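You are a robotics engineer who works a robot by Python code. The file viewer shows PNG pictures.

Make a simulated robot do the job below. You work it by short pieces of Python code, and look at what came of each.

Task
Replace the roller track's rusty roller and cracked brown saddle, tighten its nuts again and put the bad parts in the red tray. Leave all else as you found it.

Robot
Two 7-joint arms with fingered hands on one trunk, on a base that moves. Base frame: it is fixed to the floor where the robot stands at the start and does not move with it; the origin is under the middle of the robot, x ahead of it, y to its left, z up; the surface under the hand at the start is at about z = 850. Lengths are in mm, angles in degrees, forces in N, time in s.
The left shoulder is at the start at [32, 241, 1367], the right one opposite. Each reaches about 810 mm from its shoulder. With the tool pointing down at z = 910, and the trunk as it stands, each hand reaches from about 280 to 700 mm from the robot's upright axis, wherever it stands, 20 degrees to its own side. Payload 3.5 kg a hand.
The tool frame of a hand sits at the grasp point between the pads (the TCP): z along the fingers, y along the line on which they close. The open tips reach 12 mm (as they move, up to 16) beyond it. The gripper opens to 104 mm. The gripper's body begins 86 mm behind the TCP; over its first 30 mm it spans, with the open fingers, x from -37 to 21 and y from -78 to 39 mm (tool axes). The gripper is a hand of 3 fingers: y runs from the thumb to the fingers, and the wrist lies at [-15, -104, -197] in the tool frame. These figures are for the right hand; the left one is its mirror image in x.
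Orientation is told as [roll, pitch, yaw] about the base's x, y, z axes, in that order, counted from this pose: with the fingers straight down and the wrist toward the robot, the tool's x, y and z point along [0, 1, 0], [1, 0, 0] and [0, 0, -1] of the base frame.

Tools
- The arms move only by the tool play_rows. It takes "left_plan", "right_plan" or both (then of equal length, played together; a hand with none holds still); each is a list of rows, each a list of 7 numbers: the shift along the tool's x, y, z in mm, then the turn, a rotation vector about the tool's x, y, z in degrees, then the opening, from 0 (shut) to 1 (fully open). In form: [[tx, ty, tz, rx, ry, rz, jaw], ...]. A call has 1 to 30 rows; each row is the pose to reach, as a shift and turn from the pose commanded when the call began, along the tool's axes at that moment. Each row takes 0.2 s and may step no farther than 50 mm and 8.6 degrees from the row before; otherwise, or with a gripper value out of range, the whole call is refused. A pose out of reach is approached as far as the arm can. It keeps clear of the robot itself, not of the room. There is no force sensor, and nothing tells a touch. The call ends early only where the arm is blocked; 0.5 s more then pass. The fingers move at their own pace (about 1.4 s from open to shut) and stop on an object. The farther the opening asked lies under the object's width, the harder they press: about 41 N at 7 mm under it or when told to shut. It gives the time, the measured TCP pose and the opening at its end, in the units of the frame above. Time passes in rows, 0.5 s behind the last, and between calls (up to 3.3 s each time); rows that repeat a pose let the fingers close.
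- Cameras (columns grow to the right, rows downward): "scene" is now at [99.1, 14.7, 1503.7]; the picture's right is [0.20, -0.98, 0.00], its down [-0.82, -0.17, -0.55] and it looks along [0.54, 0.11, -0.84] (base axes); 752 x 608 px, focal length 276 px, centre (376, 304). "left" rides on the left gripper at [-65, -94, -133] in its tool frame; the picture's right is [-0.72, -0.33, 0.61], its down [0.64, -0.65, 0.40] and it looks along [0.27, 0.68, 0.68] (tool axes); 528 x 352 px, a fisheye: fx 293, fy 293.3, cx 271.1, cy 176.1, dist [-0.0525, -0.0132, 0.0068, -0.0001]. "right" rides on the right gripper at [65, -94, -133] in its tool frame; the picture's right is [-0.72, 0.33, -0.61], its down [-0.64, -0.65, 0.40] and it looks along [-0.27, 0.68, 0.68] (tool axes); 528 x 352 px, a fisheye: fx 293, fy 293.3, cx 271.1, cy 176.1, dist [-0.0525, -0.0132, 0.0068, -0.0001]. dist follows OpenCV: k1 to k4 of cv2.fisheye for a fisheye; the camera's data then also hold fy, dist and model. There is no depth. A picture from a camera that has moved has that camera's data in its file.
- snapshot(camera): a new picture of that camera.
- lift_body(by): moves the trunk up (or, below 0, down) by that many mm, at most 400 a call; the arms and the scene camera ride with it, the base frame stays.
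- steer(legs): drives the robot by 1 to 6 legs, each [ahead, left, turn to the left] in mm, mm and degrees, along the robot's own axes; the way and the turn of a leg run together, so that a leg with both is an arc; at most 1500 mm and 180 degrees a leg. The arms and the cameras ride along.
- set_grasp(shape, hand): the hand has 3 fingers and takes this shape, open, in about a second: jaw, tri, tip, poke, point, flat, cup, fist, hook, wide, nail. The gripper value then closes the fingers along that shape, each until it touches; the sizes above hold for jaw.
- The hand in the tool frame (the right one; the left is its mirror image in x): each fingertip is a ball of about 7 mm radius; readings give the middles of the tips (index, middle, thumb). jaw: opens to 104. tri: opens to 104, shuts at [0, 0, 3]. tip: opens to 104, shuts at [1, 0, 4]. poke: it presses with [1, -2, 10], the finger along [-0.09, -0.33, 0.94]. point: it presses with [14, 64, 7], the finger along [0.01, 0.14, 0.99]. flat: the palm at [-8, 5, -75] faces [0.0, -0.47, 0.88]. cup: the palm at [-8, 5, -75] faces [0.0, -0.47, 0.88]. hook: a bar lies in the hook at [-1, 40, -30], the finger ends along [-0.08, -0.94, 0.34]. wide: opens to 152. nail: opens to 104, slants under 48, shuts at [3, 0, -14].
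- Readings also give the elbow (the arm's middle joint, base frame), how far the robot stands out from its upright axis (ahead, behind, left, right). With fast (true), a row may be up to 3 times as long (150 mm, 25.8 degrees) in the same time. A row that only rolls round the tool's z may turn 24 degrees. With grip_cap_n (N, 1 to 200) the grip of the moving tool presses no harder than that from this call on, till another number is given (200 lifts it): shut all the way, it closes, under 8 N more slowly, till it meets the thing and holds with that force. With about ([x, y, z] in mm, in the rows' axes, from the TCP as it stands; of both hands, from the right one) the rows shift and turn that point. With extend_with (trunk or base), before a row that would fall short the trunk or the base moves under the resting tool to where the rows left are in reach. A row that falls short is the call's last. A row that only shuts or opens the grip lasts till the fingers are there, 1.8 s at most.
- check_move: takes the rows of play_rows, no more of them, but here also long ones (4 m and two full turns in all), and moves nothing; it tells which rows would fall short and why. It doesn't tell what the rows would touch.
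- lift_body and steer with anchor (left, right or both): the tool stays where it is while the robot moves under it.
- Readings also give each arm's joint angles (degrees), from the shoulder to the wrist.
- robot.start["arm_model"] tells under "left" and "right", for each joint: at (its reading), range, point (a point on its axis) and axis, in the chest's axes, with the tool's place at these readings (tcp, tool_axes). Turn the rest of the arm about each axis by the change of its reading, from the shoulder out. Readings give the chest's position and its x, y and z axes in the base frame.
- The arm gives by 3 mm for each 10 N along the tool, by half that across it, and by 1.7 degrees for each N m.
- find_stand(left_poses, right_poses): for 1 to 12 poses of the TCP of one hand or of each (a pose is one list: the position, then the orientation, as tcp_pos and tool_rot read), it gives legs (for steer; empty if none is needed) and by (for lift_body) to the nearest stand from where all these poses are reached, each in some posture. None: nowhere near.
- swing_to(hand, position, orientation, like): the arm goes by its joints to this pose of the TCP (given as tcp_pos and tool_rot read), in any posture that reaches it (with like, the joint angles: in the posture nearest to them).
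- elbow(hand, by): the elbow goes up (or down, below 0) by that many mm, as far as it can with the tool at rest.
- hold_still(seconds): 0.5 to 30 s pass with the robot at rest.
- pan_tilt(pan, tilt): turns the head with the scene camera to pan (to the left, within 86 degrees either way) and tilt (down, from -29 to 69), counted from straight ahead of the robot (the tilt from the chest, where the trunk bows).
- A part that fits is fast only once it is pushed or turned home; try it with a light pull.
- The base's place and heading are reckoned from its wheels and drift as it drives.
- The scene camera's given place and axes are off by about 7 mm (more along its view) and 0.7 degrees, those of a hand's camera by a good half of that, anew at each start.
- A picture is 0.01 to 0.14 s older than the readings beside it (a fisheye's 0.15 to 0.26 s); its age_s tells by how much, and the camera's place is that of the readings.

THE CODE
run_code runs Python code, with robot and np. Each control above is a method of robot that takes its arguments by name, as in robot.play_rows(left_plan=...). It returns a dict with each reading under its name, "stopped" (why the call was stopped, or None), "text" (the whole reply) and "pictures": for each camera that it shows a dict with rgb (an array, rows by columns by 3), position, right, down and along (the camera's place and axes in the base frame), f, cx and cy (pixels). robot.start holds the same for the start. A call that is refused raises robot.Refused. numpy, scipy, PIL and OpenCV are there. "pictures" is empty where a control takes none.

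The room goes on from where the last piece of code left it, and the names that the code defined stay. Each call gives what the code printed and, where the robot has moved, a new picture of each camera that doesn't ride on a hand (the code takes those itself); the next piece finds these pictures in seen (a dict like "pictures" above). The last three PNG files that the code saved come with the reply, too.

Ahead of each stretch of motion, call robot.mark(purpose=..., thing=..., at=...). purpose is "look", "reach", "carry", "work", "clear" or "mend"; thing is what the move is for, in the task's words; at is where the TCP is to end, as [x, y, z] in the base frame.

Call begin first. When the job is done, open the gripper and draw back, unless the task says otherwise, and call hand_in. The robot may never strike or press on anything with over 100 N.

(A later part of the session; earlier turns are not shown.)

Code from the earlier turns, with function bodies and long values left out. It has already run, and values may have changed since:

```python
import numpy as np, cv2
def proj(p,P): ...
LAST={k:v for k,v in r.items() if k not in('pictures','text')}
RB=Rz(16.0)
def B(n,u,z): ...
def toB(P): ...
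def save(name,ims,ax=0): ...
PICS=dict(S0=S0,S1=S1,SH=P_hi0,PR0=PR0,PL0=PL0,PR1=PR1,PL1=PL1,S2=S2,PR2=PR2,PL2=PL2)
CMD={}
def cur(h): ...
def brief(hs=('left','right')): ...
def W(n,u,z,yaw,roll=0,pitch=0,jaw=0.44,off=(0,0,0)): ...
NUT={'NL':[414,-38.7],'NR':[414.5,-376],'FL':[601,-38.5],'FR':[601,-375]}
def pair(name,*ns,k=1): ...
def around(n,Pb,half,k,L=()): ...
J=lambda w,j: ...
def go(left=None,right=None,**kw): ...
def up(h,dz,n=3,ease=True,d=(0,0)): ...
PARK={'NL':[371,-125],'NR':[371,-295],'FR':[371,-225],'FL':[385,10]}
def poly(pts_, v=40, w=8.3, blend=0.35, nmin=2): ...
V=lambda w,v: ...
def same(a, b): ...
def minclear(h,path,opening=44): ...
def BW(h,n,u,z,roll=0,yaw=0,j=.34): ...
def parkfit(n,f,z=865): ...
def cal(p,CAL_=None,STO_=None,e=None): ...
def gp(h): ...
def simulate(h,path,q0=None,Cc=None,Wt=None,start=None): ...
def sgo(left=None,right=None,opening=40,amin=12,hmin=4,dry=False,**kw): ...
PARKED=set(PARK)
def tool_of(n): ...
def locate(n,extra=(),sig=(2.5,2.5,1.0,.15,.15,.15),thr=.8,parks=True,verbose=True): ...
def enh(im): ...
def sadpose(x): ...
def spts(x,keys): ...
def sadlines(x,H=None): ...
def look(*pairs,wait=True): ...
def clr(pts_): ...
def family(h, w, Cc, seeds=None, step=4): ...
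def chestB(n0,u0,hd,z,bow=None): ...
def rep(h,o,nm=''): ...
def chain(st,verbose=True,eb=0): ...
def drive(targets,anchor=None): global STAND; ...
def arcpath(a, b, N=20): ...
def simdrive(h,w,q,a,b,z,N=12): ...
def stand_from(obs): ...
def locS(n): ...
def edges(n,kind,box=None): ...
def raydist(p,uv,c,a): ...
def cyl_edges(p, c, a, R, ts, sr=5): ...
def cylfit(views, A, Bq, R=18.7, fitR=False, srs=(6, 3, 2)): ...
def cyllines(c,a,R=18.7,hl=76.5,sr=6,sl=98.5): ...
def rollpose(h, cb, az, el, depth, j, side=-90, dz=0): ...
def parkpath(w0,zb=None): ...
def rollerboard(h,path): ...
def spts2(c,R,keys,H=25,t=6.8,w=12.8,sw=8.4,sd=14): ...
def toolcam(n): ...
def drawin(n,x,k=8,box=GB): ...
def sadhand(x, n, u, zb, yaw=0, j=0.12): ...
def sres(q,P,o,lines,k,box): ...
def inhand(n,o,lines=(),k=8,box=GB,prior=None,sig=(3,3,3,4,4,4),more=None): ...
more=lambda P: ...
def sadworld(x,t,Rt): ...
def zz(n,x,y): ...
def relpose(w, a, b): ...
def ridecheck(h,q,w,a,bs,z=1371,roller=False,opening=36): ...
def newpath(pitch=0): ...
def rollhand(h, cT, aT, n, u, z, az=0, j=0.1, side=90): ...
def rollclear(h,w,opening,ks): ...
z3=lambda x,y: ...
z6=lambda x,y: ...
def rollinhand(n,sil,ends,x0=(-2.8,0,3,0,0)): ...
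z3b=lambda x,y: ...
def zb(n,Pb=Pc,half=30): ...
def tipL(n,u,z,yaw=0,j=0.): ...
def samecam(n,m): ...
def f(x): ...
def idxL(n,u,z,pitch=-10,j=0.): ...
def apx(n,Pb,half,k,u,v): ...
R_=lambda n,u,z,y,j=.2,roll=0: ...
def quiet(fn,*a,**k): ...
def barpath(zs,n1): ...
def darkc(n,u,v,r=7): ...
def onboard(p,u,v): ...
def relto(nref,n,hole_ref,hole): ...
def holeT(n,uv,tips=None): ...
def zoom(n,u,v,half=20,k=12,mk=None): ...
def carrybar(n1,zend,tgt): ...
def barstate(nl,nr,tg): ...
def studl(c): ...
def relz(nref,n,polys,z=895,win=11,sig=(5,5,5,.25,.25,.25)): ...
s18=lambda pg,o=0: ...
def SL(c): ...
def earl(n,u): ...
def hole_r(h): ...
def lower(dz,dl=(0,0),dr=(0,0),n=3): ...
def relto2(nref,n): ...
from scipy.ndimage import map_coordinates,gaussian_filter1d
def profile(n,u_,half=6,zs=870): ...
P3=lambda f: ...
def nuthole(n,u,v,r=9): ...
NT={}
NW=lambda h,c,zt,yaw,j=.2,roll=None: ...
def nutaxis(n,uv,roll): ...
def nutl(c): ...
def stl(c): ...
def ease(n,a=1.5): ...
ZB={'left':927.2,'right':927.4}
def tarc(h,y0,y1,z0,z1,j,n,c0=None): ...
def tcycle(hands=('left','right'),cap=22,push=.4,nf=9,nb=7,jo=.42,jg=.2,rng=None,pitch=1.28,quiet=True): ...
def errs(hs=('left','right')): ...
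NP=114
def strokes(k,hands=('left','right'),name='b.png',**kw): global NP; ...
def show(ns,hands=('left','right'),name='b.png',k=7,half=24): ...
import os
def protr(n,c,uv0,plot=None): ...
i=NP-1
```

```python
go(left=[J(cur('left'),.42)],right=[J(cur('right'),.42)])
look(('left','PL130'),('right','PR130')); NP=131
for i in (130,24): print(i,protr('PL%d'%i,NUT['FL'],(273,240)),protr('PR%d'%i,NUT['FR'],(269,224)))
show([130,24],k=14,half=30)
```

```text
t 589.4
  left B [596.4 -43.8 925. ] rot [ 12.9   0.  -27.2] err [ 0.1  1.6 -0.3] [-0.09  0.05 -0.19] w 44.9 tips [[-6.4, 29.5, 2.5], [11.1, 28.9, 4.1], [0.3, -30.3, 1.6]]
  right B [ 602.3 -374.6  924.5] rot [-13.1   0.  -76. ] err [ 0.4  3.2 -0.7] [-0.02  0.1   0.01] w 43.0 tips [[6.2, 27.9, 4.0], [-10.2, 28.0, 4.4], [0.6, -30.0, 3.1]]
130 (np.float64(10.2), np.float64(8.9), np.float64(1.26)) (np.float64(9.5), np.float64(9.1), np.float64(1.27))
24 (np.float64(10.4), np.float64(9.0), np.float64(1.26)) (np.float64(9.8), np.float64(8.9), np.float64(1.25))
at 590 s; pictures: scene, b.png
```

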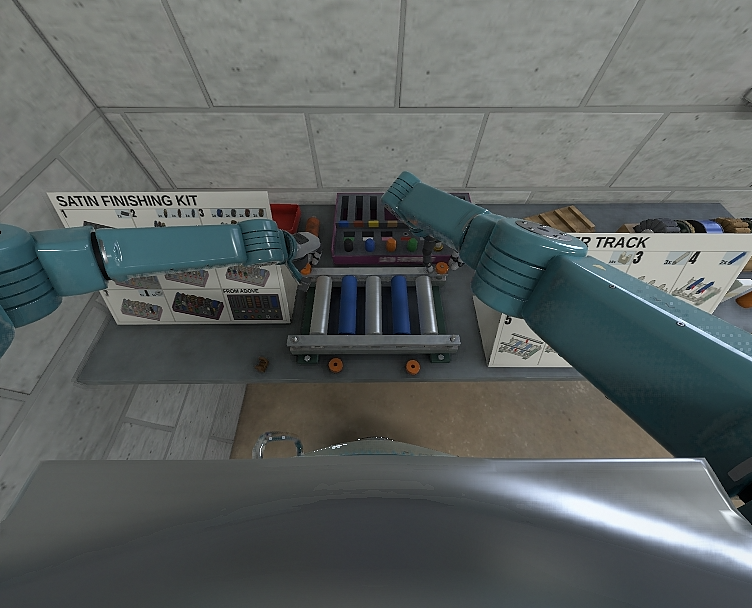

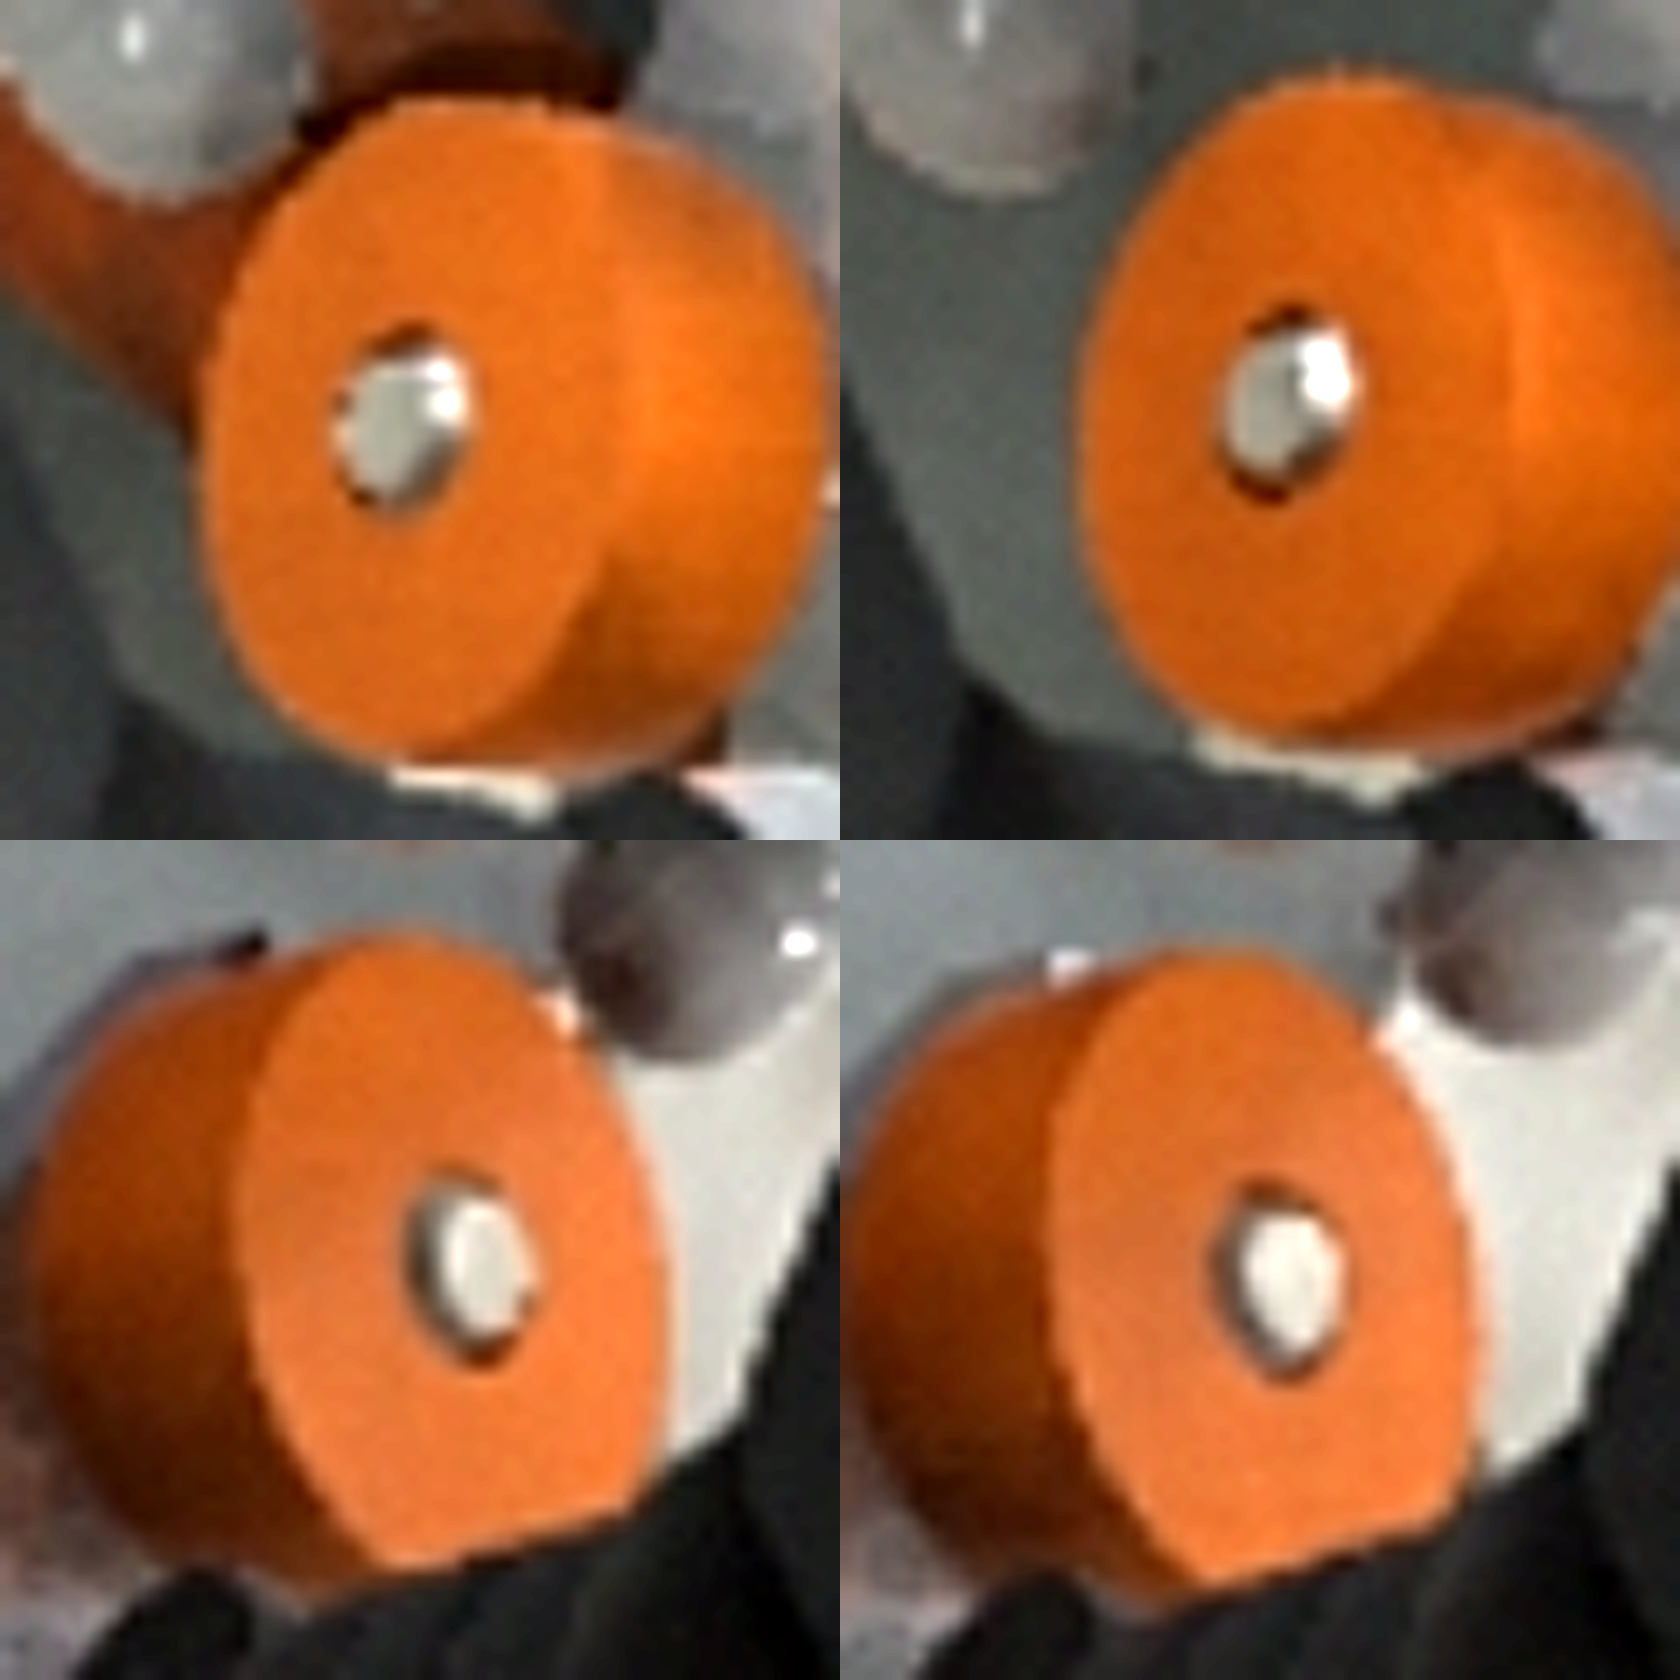

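```python
for h in ZB: ZB[h]=922.7
tcycle(cap=35,push=0,jg=.1,nb=4,nf=7,rng={'left':(18,-27),'right':(-31,-76)},pitch=0)
look(('left','PL131'),('right','PR131'),wait=False); print(errs()); brief()
go(left=[J(cur('left'),.42)],right=[J(cur('right'),.42)])
look(('left','PL132'),('right','PR132')); NP=133
for i in (132,130,24): print(i,protr('PL%d'%i,NUT['FL'],(273,240)),protr('PR%d'%i,NUT['FR'],(269,224)))
show([131,132,130,24],k=8,half=30)
```

```text
l e[-4.2 -6.6 -2. ] rz -0.69 w 14.7 | r e[ 3.2  3.  -1.7] rz 0.71 w 14.6
  left B [592.1 -52.  923.6] rot [ 12.1   0.2 -27.7] err [-4.2 -6.6 -2. ] [-0.71  0.59 -0.69] w 14.7 tips [[-6.0, 4.8, 1.2], [13.3, 17.4, 4.1], [-4.8, -9.3, 0.2]]
  right B [ 605.  -374.7  923.9] rot [-12.9   0.2 -75.3] err [ 3.2  3.  -1.7] [ 0.22 -0.05  0.71] w 14.6 tips [[7.7, 11.3, 3.0], [-11.4, 17.5, 4.6], [-6.7, -18.9, 2.2]]
t 595.3
  left B [596.4 -44.6 926.4] rot [ 12.7   0.2 -27. ] err [0.1 0.7 0.8] [-0.18  0.31  0.01] w 44.3 tips [[-5.8, 28.9, 4.6], [11.3, 28.8, 4.1], [0.8, -29.9, 2.5]]
  right B [ 600.4 -374.9  925.9] rot [-13.3   0.1 -76.2] err [-1.4  2.9  0.3] [ 0.02  0.32 -0.19] w 45.2 tips [[6.0, 29.3, 4.3], [-12.2, 29.3, 3.7], [-0.6, -29.5, 2.9]]
132 (np.float64(10.0), np.float64(9.4), np.float64(1.24)) (np.float64(9.7), np.float64(8.9), np.float64(1.26))
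130 (np.float64(10.2), np.float64(8.9), np.float64(1.26)) (np.float64(9.5), np.float64(9.1), np.float64(1.27))
24 (np.float64(10.4), np.float64(9.0), np.float64(1.26)) (np.float64(9.8), np.float64(8.9), np.float64(1.25))
at 596 s; pictures: scene, b.png
```

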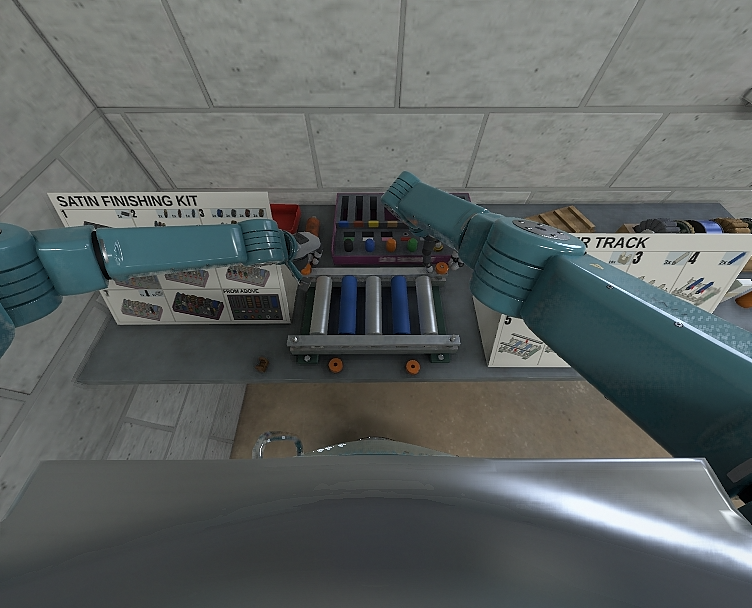

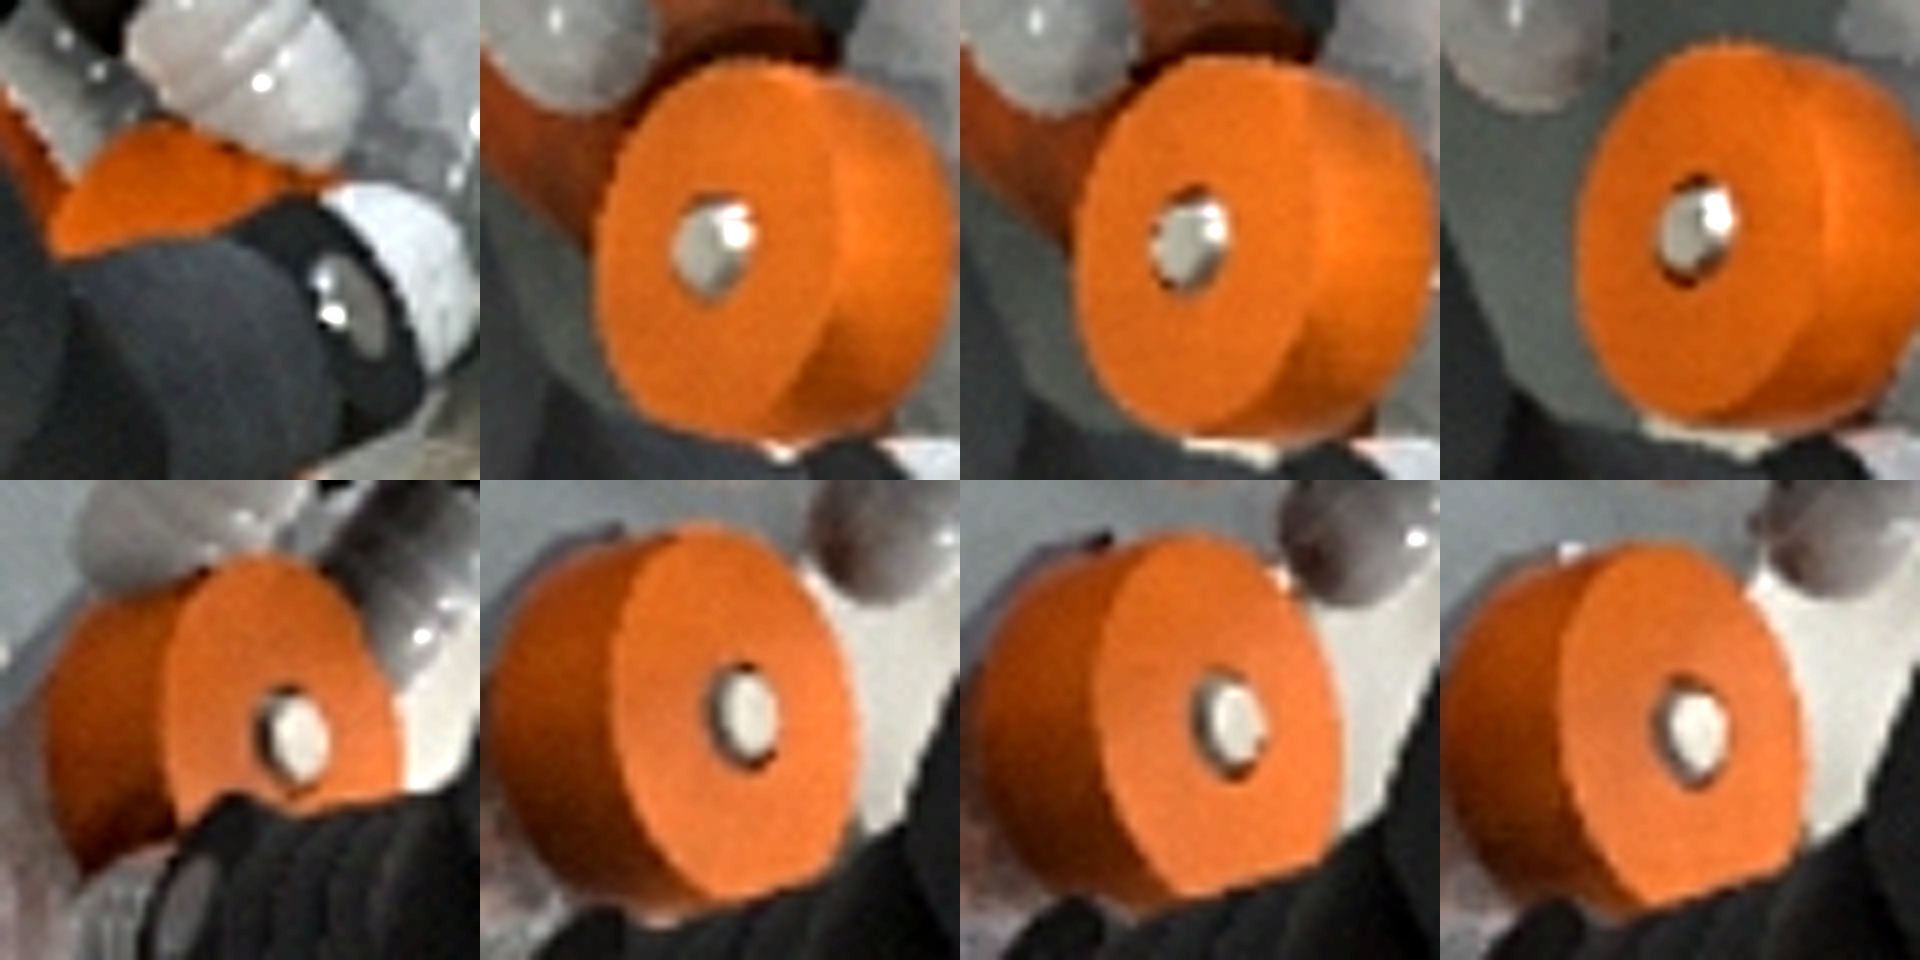

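```python
cl,cr=cur('left'),cur('right')
pl=poly([cl,V((cl[0]+RB@[0,-3,36],cl[1],.44),18),BW('left',480,-90,962,8,-55,j=.44),BW('left',374,-123,945,0,-90,j=.44),V(BW('left',PARK['NL'][0]-1,PARK['NL'][1],890,0,-90,j=.44),22)])
pr=poly([cr,V((cr[0]+RB@[-4,0,36],cr[1],.44),18),BW('right',480,-335,962,-8,5,j=.44),BW('right',372,-298,945,0,88,j=.44),V(BW('right',PARK['NR'][0],PARK['NR'][1],890,0,90,j=.44),22)])
pl,pr=same(pl,pr)
robot.mark(purpose='reach',thing='nuts for the near bar',at=BW('left',*PARK['NL'],861,0,-90)[0].tolist())
sgo(left=pl,right=pr,opening=46,hmin=3)
look(('right','PR133'),('left','PL133'))
locate('PL133'); locate('PR133')
print(parkfit('PL133','NL'),parkfit('PR133','NR'))
pair('a.png','PL133','PR133',k=1.8)
print(LAST['left_joint angles'],LAST['right_joint angles'])
```

```text
arm left {'boardL': (90, 0)} ik err 0.2 end elbow [ 345.  193. 1268.] q [  83.   37. -128.  111.   71.  -17.  -11.]
  hand left rows 26 board 1 (14.1, [-2.0, -46.0, -22.0]) wall 282
 arm right {'boardR': (82, 4)} ik err 0.2 end elbow [ 351. -605. 1280.] q [  87.   35. -133.  111.   66.  -13.   -4.]
  hand right rows 26 board 25 (71.4, [-15.0, -104.0, -197.0]) wall 244
  hands apart 58.0
t 601.6
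  left B [ 369.5 -122.9  893.8] rot [ -0.2   0.1 -90. ] err [-0.8  1.8  0.2] [0.1  0.2  0.01] w 45.0 tips [[-5.8, 28.9, 4.6], [10.4, 29.7, 4.0], [0.0, -30.6, 2.3]]
  right B [ 365.3 -294.4  894.5] rot [-0.1  0.1 90.1] err [-0.4  2.5  0.9] [-0.1  -0.1   0.11] w 46.2 tips [[6.0, 29.7, 4.0], [-12.2, 29.3, 3.7], [-0.7, -31.5, 2.4]]
{'left': [341.0, 198.0, 1264.0], 'right': [344.0, -613.0, 1269.0]}
PL133 {'pNL': 0.0} 
   true tool - reading [-0.2 -1.3  0.1]  true - CMD [-0.2  0.6  0.5] [0.08 0.2  0.06] ball [ 372.6 -124.4  890.5]
PR133 {'lb01': 1.4, 'lb02': 0.4, 'lb12': 0.3} 
   true tool - reading [ 0.5  1.1 -0. ]  true - CMD [0.7 3.4 1. ] [-0.08  0.14  0.04] ball [ 369.2 -293.2  890.9]
(array([ 373.8, -126.3]), array([ 373.8, -125. ])) (array([ 369.4, -293. ]), array([ 369.3, -293.9]))
[81.6, 37.9, -126.2, 110.7, 72.1, -18.1, -13.5] [82.9, 36.7, -128.1, 111.3, 69.2, -17.0, -9.8]
at 602 s; pictures: scene, a.png
```

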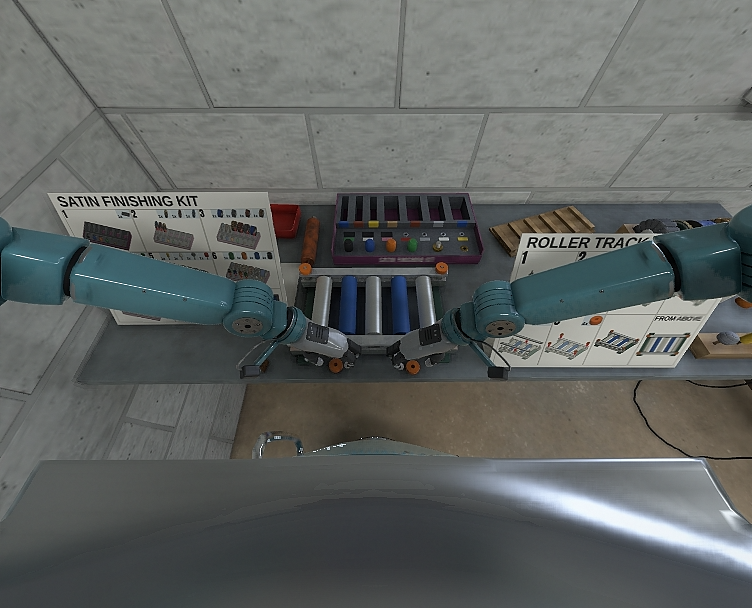

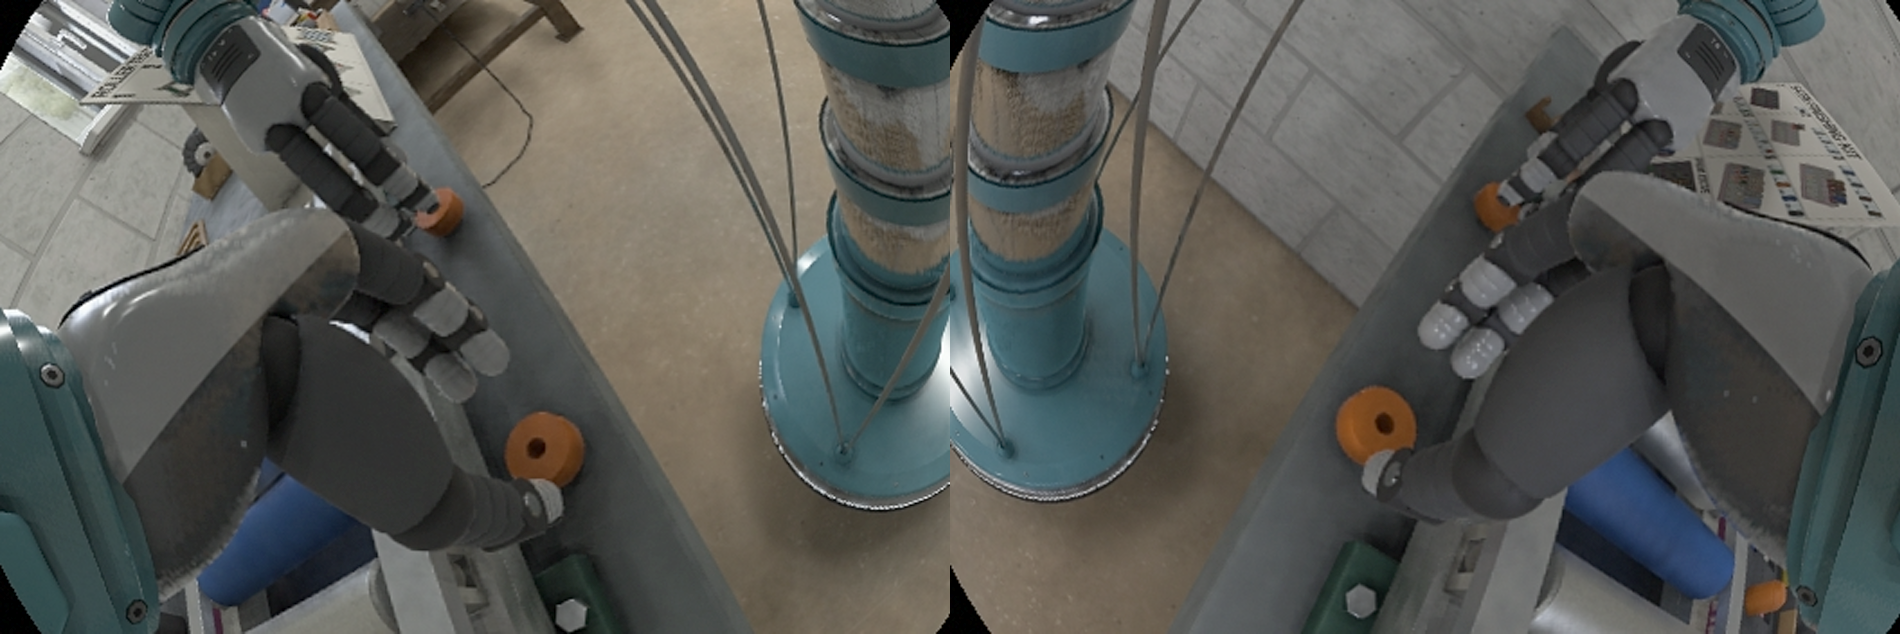

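```python
pl=up('left',-29.6,4,d=(1.2,-1.1)); pr=up('right',-30,4,d=(.1,-.4))
sgo(left=pl+[pl[-1],J(pl[-1],.2)],right=pr+[pr[-1],J(pr[-1],.2)],opening=46,grip_cap_n=22)
look(('right','PR134'),('left','PL134'),wait=False)
PARKED.clear()
save('a.png',[zoom('PL134',278,240,40,9,[]),zoom('PR134',262,224,40,9,[])],1)
RL={'left':0,'right':0}; FN={'left':'NL','right':'NR'}
for h,(y0,y1),yp in (('left',(60,-135),-90),('right',(90,-60),90)):
    for ys in ((y0,y1),(y0-(0 if h=='right' else 15),y1+(15 if h=='right' else 0))):
        c=NUT[FN[h]]; pth=[(CMD[h][0]+[0,0,80],CMD[h][1],.2),BW(h,*c,945,0,(yp+ys[0])/2),BW(h,*c,945,0,ys[0]),BW(h,*c,927,0,ys[0])]
        for k_ in range(2): pth+=[BW(h,*c,925,0,y) for y in np.r_[np.linspace(ys[0],ys[1],8)[1:],np.linspace(ys[1],ys[0],8)[1:]]]
        o=simulate(h,pth); rep(h,o,str(ys)); print('     hand',minclear(h,pth,44),'q at far end',o[10][0].round())
```

```text
arm left {'bench': (92, 3)} ik err 0.1 end elbow [ 344.  186. 1245.] q [  78.   35. -127.  105.   72.  -15.  -15.]
  hand left rows 6 board 3 (126.1, [-2.0, -46.0, -22.0]) wall 423
 arm right {'boardR': (72, 5), 'bench': (92, 5)} ik err 0.1 end elbow [ 343. -604. 1250.] q [  79.   35. -130.  106.   69.  -13.  -12.]
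  hand right rows 6 board 3 (58.2, [-15.0, -104.0, -197.0]) wall 498
  hands apart 58.0
t 604.9
  left B [ 372.  -124.9  865.4] rot [ -0.2   0.1 -90. ] err [0.5 0.9 1.4] [0.1  0.2  0.01] w 24.6 tips [[-6.4, 16.0, 3.0], [10.2, 18.8, 2.5], [0.0, -17.3, 1.4]]
  right B [ 366.6 -294.5  864.4] rot [ 0.1  0.1 90.1] err [0.8 2.8 0.8] [-0.1   0.1   0.11] w 22.8 tips [[5.0, 18.0, 3.2], [-11.3, 17.0, 3.7], [0.1, -18.0, 2.4]]
{'left': [344.0, 186.0, 1245.0], 'right': [344.0, -604.0, 1251.0]}
   (60, -135) clear 84@24/32 err 0.1 margin 0 elbow [ 334.  147. 1181.] q [  62.   28.  -98.  115.   37. -115.  149.]
     hand (4, (65.6, [-7.0, 42.0, -18.0])) q at far end [  83.   39. -116.   91.  124.  -59. -102.]
   (45, -135) clear 84@10/32 err 0.1 margin 0 elbow [ 281.  168. 1131.] q [  45.   32.  -83.  120.   15. -115.  122.]
     hand (4, (67.0, [12.0, 42.0, -18.0])) q at far end [  85.   39. -118.   91.  126.  -58. -103.]
   (90, -60) clear 47@31/32 err 0.1 margin 0 elbow [ 311. -661. 1310.] q [  93.   48. -132.  108.  119.  -22.  -63.]
     hand (17, (26.3, [-15.0, -62.0, -145.0])) q at far end [  61.   28.  -98.  115.   36. -115.  148.]
   (90, -45) clear 47@31/32 err 0.1 margin 0 elbow [ 302. -668. 1298.] q [  89.   51. -126.  108.  113.  -25.  -59.]
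     hand (17, (26.3, [-15.0, -62.0, -145.0])) q at far end [  44.   33.  -82.  120.   14. -115.  120.]
at 605 s; pictures: scene, a.png
```

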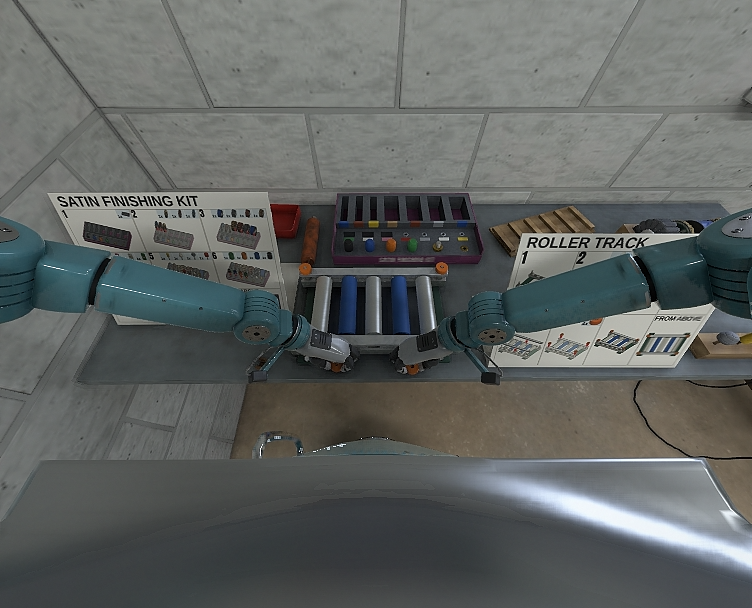

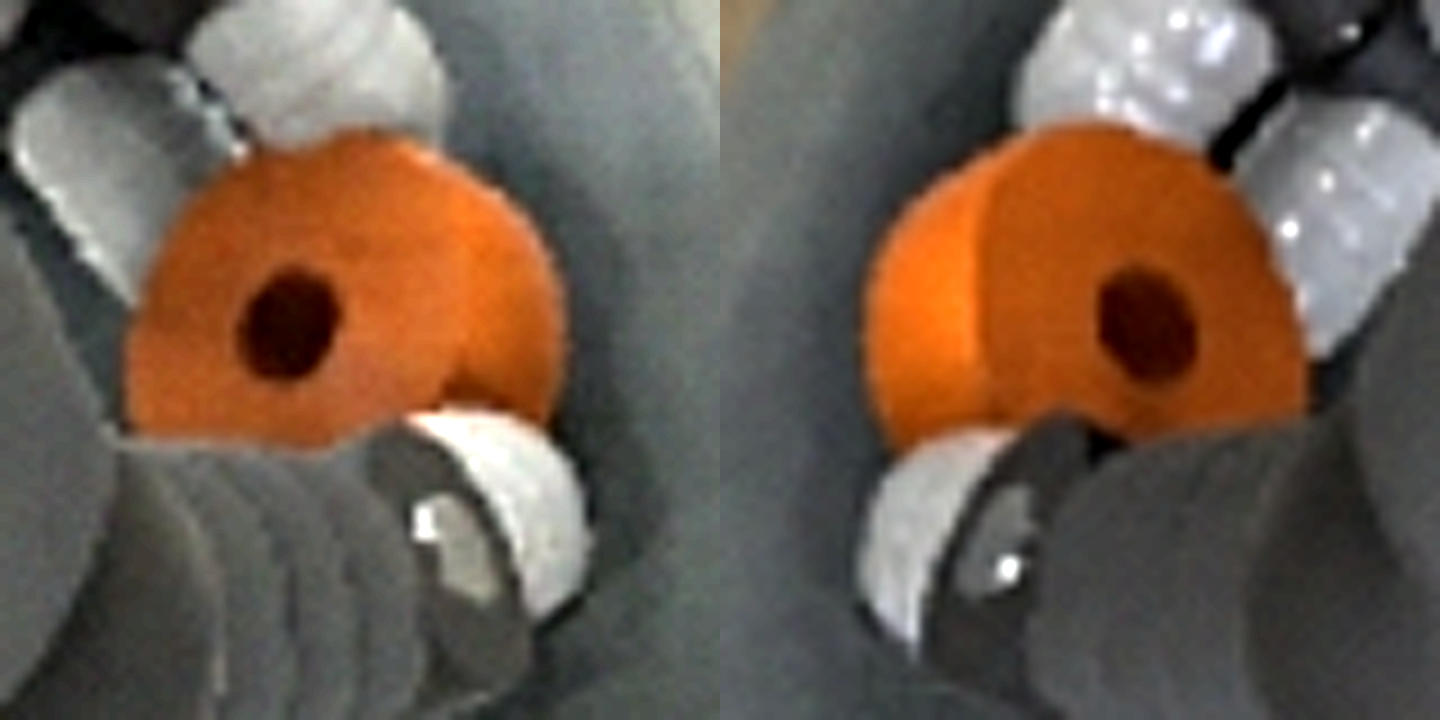

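```python
NUV={}
for h,n_,uv in (('left','PL134',(269.6,235.6)),('right','PR134',(269,219.6))):
    NUV[h]=nuthole(n_,*uv,8); X,miss,R_n,dep=nutaxis(n_,NUV[h],0); NT[h]=X; print(h,NUV[h].round(1),X.round(1),round(miss,1),round(dep,1))
NW=lambda h,c,zt,yaw,j=.2:W(c[0],c[1],zt,yaw,RL[h],jaw=j,off=NT[h])
cl,cr=cur('left'),cur('right')
pl=poly([cl,V((cl[0]+RB@[-2,0,45],cl[1],.2),18),NW('left',(376,-118),950,-75),NW('left',np.array(NUT['NL'])-[0,.8],954,15),V(NW('left',np.array(NUT['NL'])-[0,.8],943.5,25),10)])
pr=poly([cr,V((cr[0]+RB@[0,0,45],cr[1],.2),18),NW('right',(372,-302),950,88),NW('right',np.array(NUT['NR'])-[.5,1],954,88),V(NW('right',np.array(NUT['NR'])-[.5,1],943.5,90),10)])
pl,pr=same(pl,pr)
robot.mark(purpose='carry',thing='nuts for the near bar',at=pl[-1][0].tolist())
sgo(left=pl,right=pr,opening=30,hmin=3)
look(('right','PR135'),('left','PL135'))
ims=[]
for h,n_ in (('left','PL135'),('right','PR135')):
    f_=FN[h]; locate(n_); t_,Rt_=tool_of(n_); uv=nuthole(n_,*NUV[h],8); X,miss,R_n,dep=nutaxis(n_,uv,0); print('  px',uv.round(1),X.round(1),round(miss,1),round(dep,1),'nut top',toB(t_+Rt_@X).round(1),'stud',np.round(NUT[f_],1))
    ims.append(around(n_,(*NUT[f_],928),40,11,stl(NUT[f_])+nutl(toB(t_+Rt_@X))))
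save('b.png',ims,1)
pair('a.png','PL135','PR135',k=1.8)
```

```text
left [269.5 236.1] [ 3.3  1.9 -2.1] 1.7 4.4
right [269.  220.4] [-2.4  0.5 -1.8] 0.3 4.9
 arm left {'bench': (100, 0)} ik err 0.2 end elbow [ 271.  200. 1147.] q [  46.   39.  -84.  128.   11. -104.  106.]
  hand left rows 18 board 17 (79.9, [-7.0, 34.0, -18.0]) wall 410
 arm right {'boardR': (54, 17), 'bench': (95, 0)} ik err 0.1 end elbow [ 297. -674. 1301.] q [  90.   52. -125.  109.  111.  -27.  -56.]
  hand right rows 18 board 17 (32.2, [-15.0, -62.0, -145.0]) wall 454
  hands apart 58.0
t 609.8
  left B [412.4 -44.8 943.1] rot [ 0.4  0.1 25. ] err [0.6 2.1 1.7] [0.32 0.26 0.01] w 22.4 tips [[-5.4, 15.4, 2.9], [11.2, 18.6, 4.4], [-0.2, -18.2, 3.8]]
  right B [ 410.  -378.1  942.6] rot [ 0.2 -0.2 89.7] err [0.4 2.6 0.9] [ 0.2   0.2  -0.29] w 22.2 tips [[6.5, 18.5, 4.2], [-11.3, 16.8, 4.6], [-0.1, -18.9, 3.0]]
{'left': [273.0, 200.0, 1148.0], 'right': [290.0, -681.0, 1286.0]}
PL135 {'bL': 0.0, 'lb01': 0.2, 'lb12': 0.1} 
   true tool - reading [-1.2 -2.5 -0.4]  true - CMD [-0.1 -0.   1. ] [ 0.29  0.25 -0.02] ball [411.  -44.6 938.8]
  px [271.6 237.9] [3.9 1.7 0.6] 2.9 3.1 nut top [411.7 -42.7 941.8] stud [412.2 -42.4]
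PR135 {'bL': 0.3, 'bR': 0.1, 'lb01': 0.1, 'lb02': 0.1} 
   true tool - reading [-0.1 -2.  -0.7]  true - CMD [0.1 0.4 0.2] [ 0.06  0.19 -0.35] ball [ 412.5 -380.1  938.3]
  px [267.  220.2] [-1.6  0.3 -1. ] 0.9 5.0 nut top [ 411.3 -380.   942.8] stud [ 412.5 -379.3]
at 610 s; pictures: scene, b.png, a.png
```

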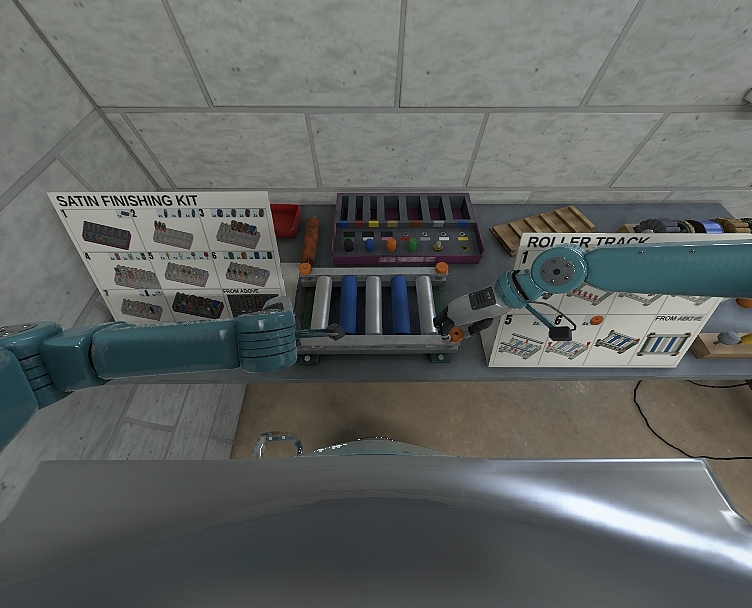

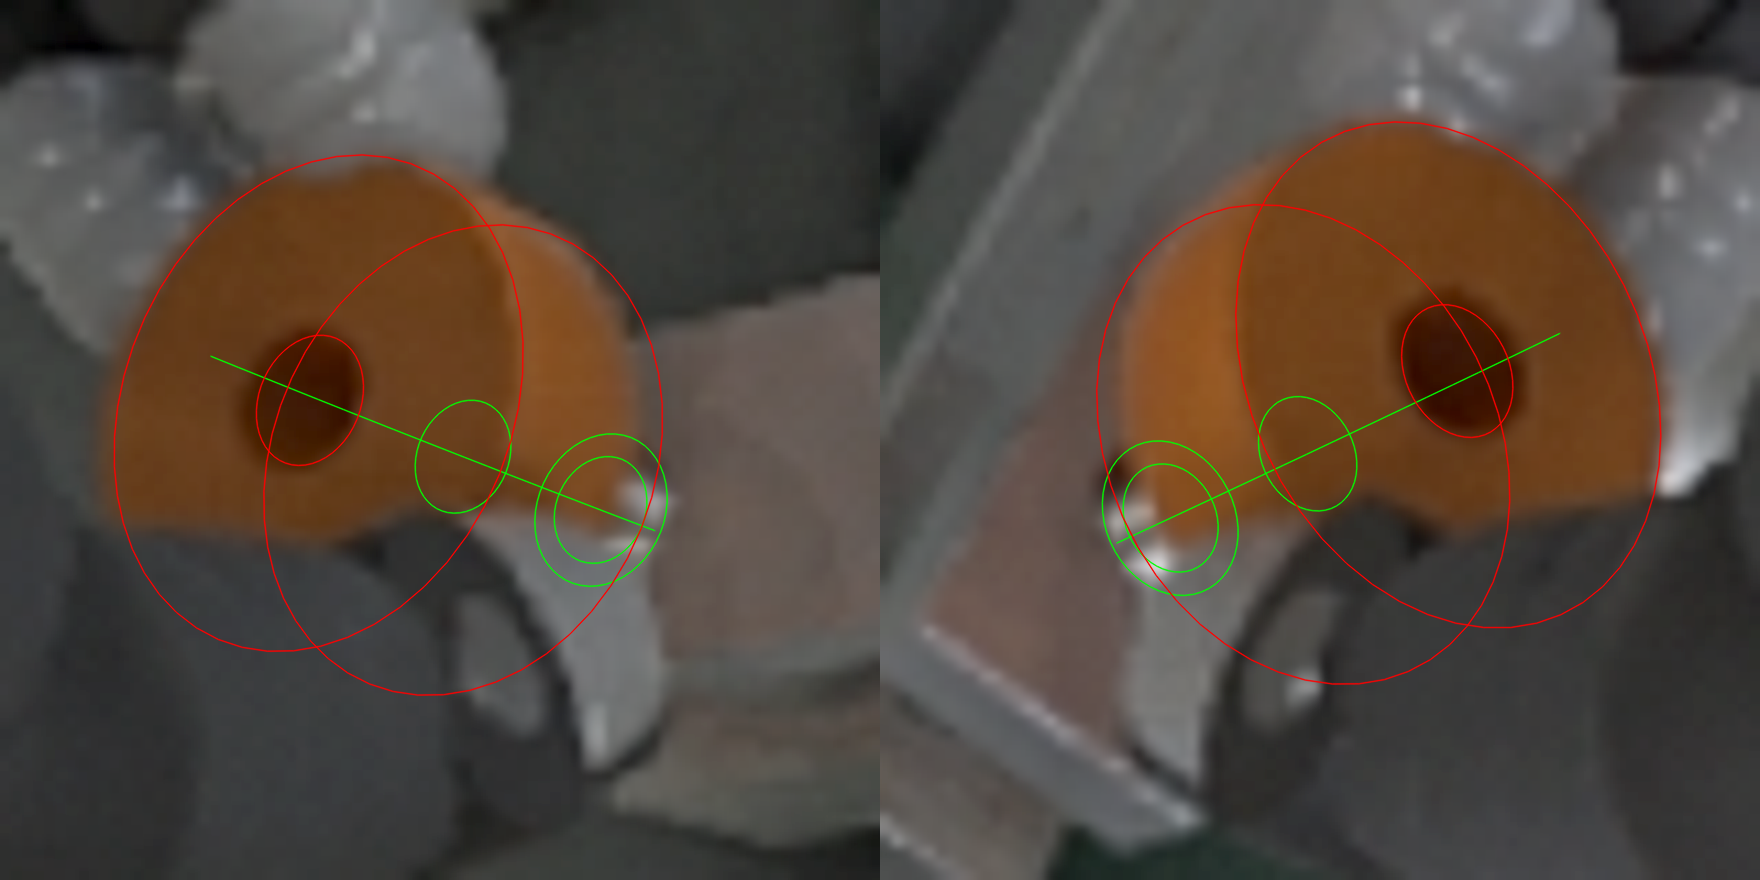

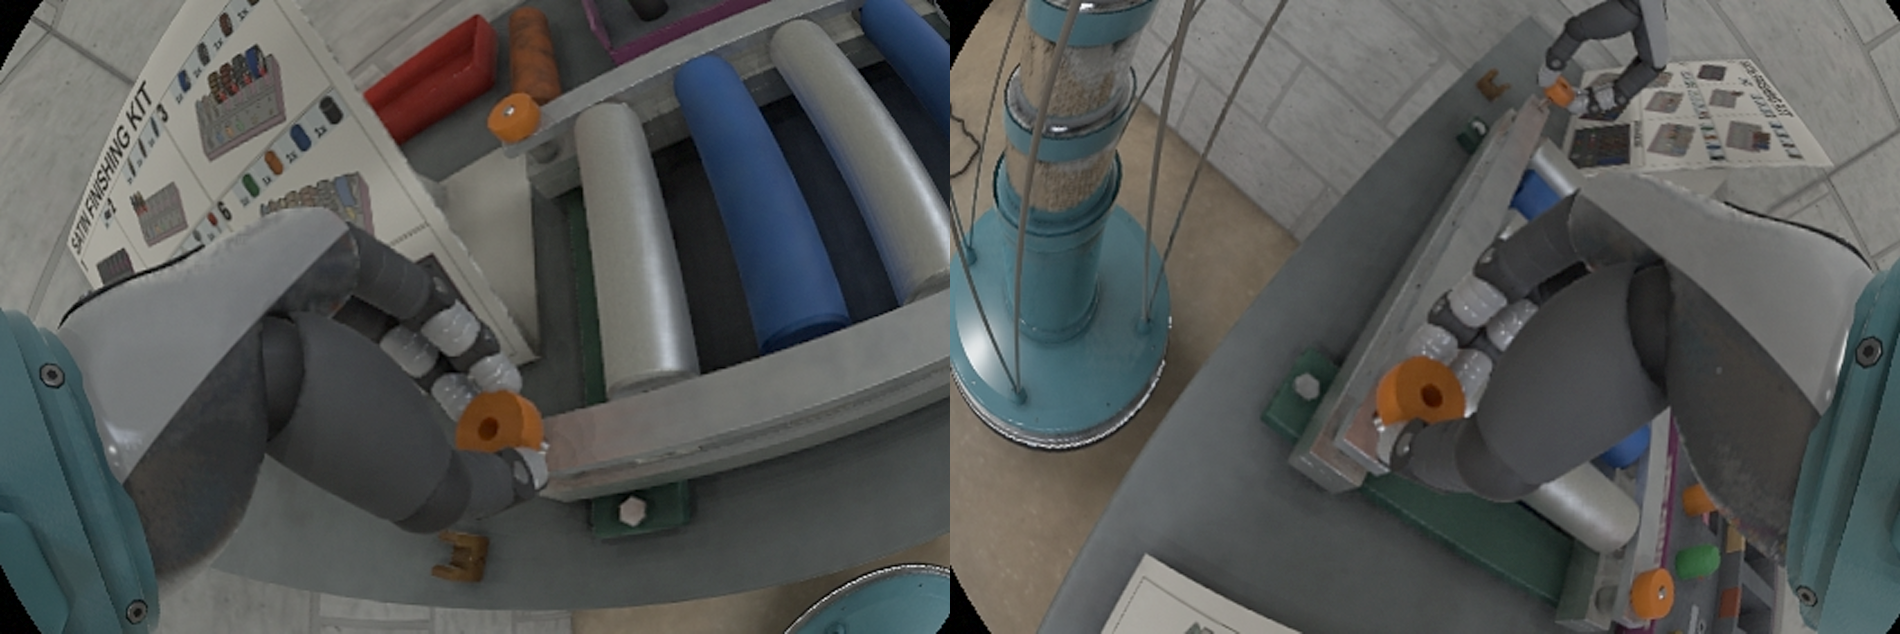

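```python
pl,pr=lower((-7,-7),(.5,.3),(.6,-.3),n=2)
sgo(left=pl,right=pr,opening=30)
look(('right','PR136'),('left','PL136'),wait=False); print(errs())
save('b.png',[zoom('PL136',282,242,40,10,[(271.3,237.9)]),zoom('PR136',258,226,40,10,[(267.4,219.6)])],1)
```

```text
arm left {} ik err 0.1 end elbow [ 272.  200. 1147.] q [  46.   39.  -85.  127.   11. -103.  107.]
  hand left rows 3 board 2 (76.2, [-7.0, 34.0, -18.0]) wall 459
 arm right {'boardR': (50, 2)} ik err 0.0 end elbow [ 289. -678. 1282.] q [  83.   54. -117.  109.  106.  -30.  -54.]
  hand right rows 3 board 2 (28.2, [-15.0, -62.0, -145.0]) wall 454
  hands apart 186.0
t 611.4
  left B [412.  -44.8 936.2] rot [ 0.4  0.1 25. ] err [-0.3  1.8  1.8] [0.32 0.26 0.01] w 22.2 tips [[-5.4, 15.4, 2.9], [10.9, 18.5, 2.3], [0.5, -18.8, 2.8]]
  right B [ 410.2 -378.7  936.1] rot [ 0.2 -0.2 89.7] err [0.  2.3 1.4] [ 0.2   0.2  -0.29] w 21.4 tips [[5.9, 19.2, 5.0], [-11.3, 16.8, 4.6], [-0.1, -18.3, 3.4]]
{'left': [270.0, 198.0, 1146.0], 'right': [288.0, -678.0, 1284.0]}
l e[-0.3  1.8  1.8] rz 0.01 w 22.2 | r e[0.  2.3 1.4] rz -0.29 w 21.4
at 611 s; pictures: scene, b.png
```

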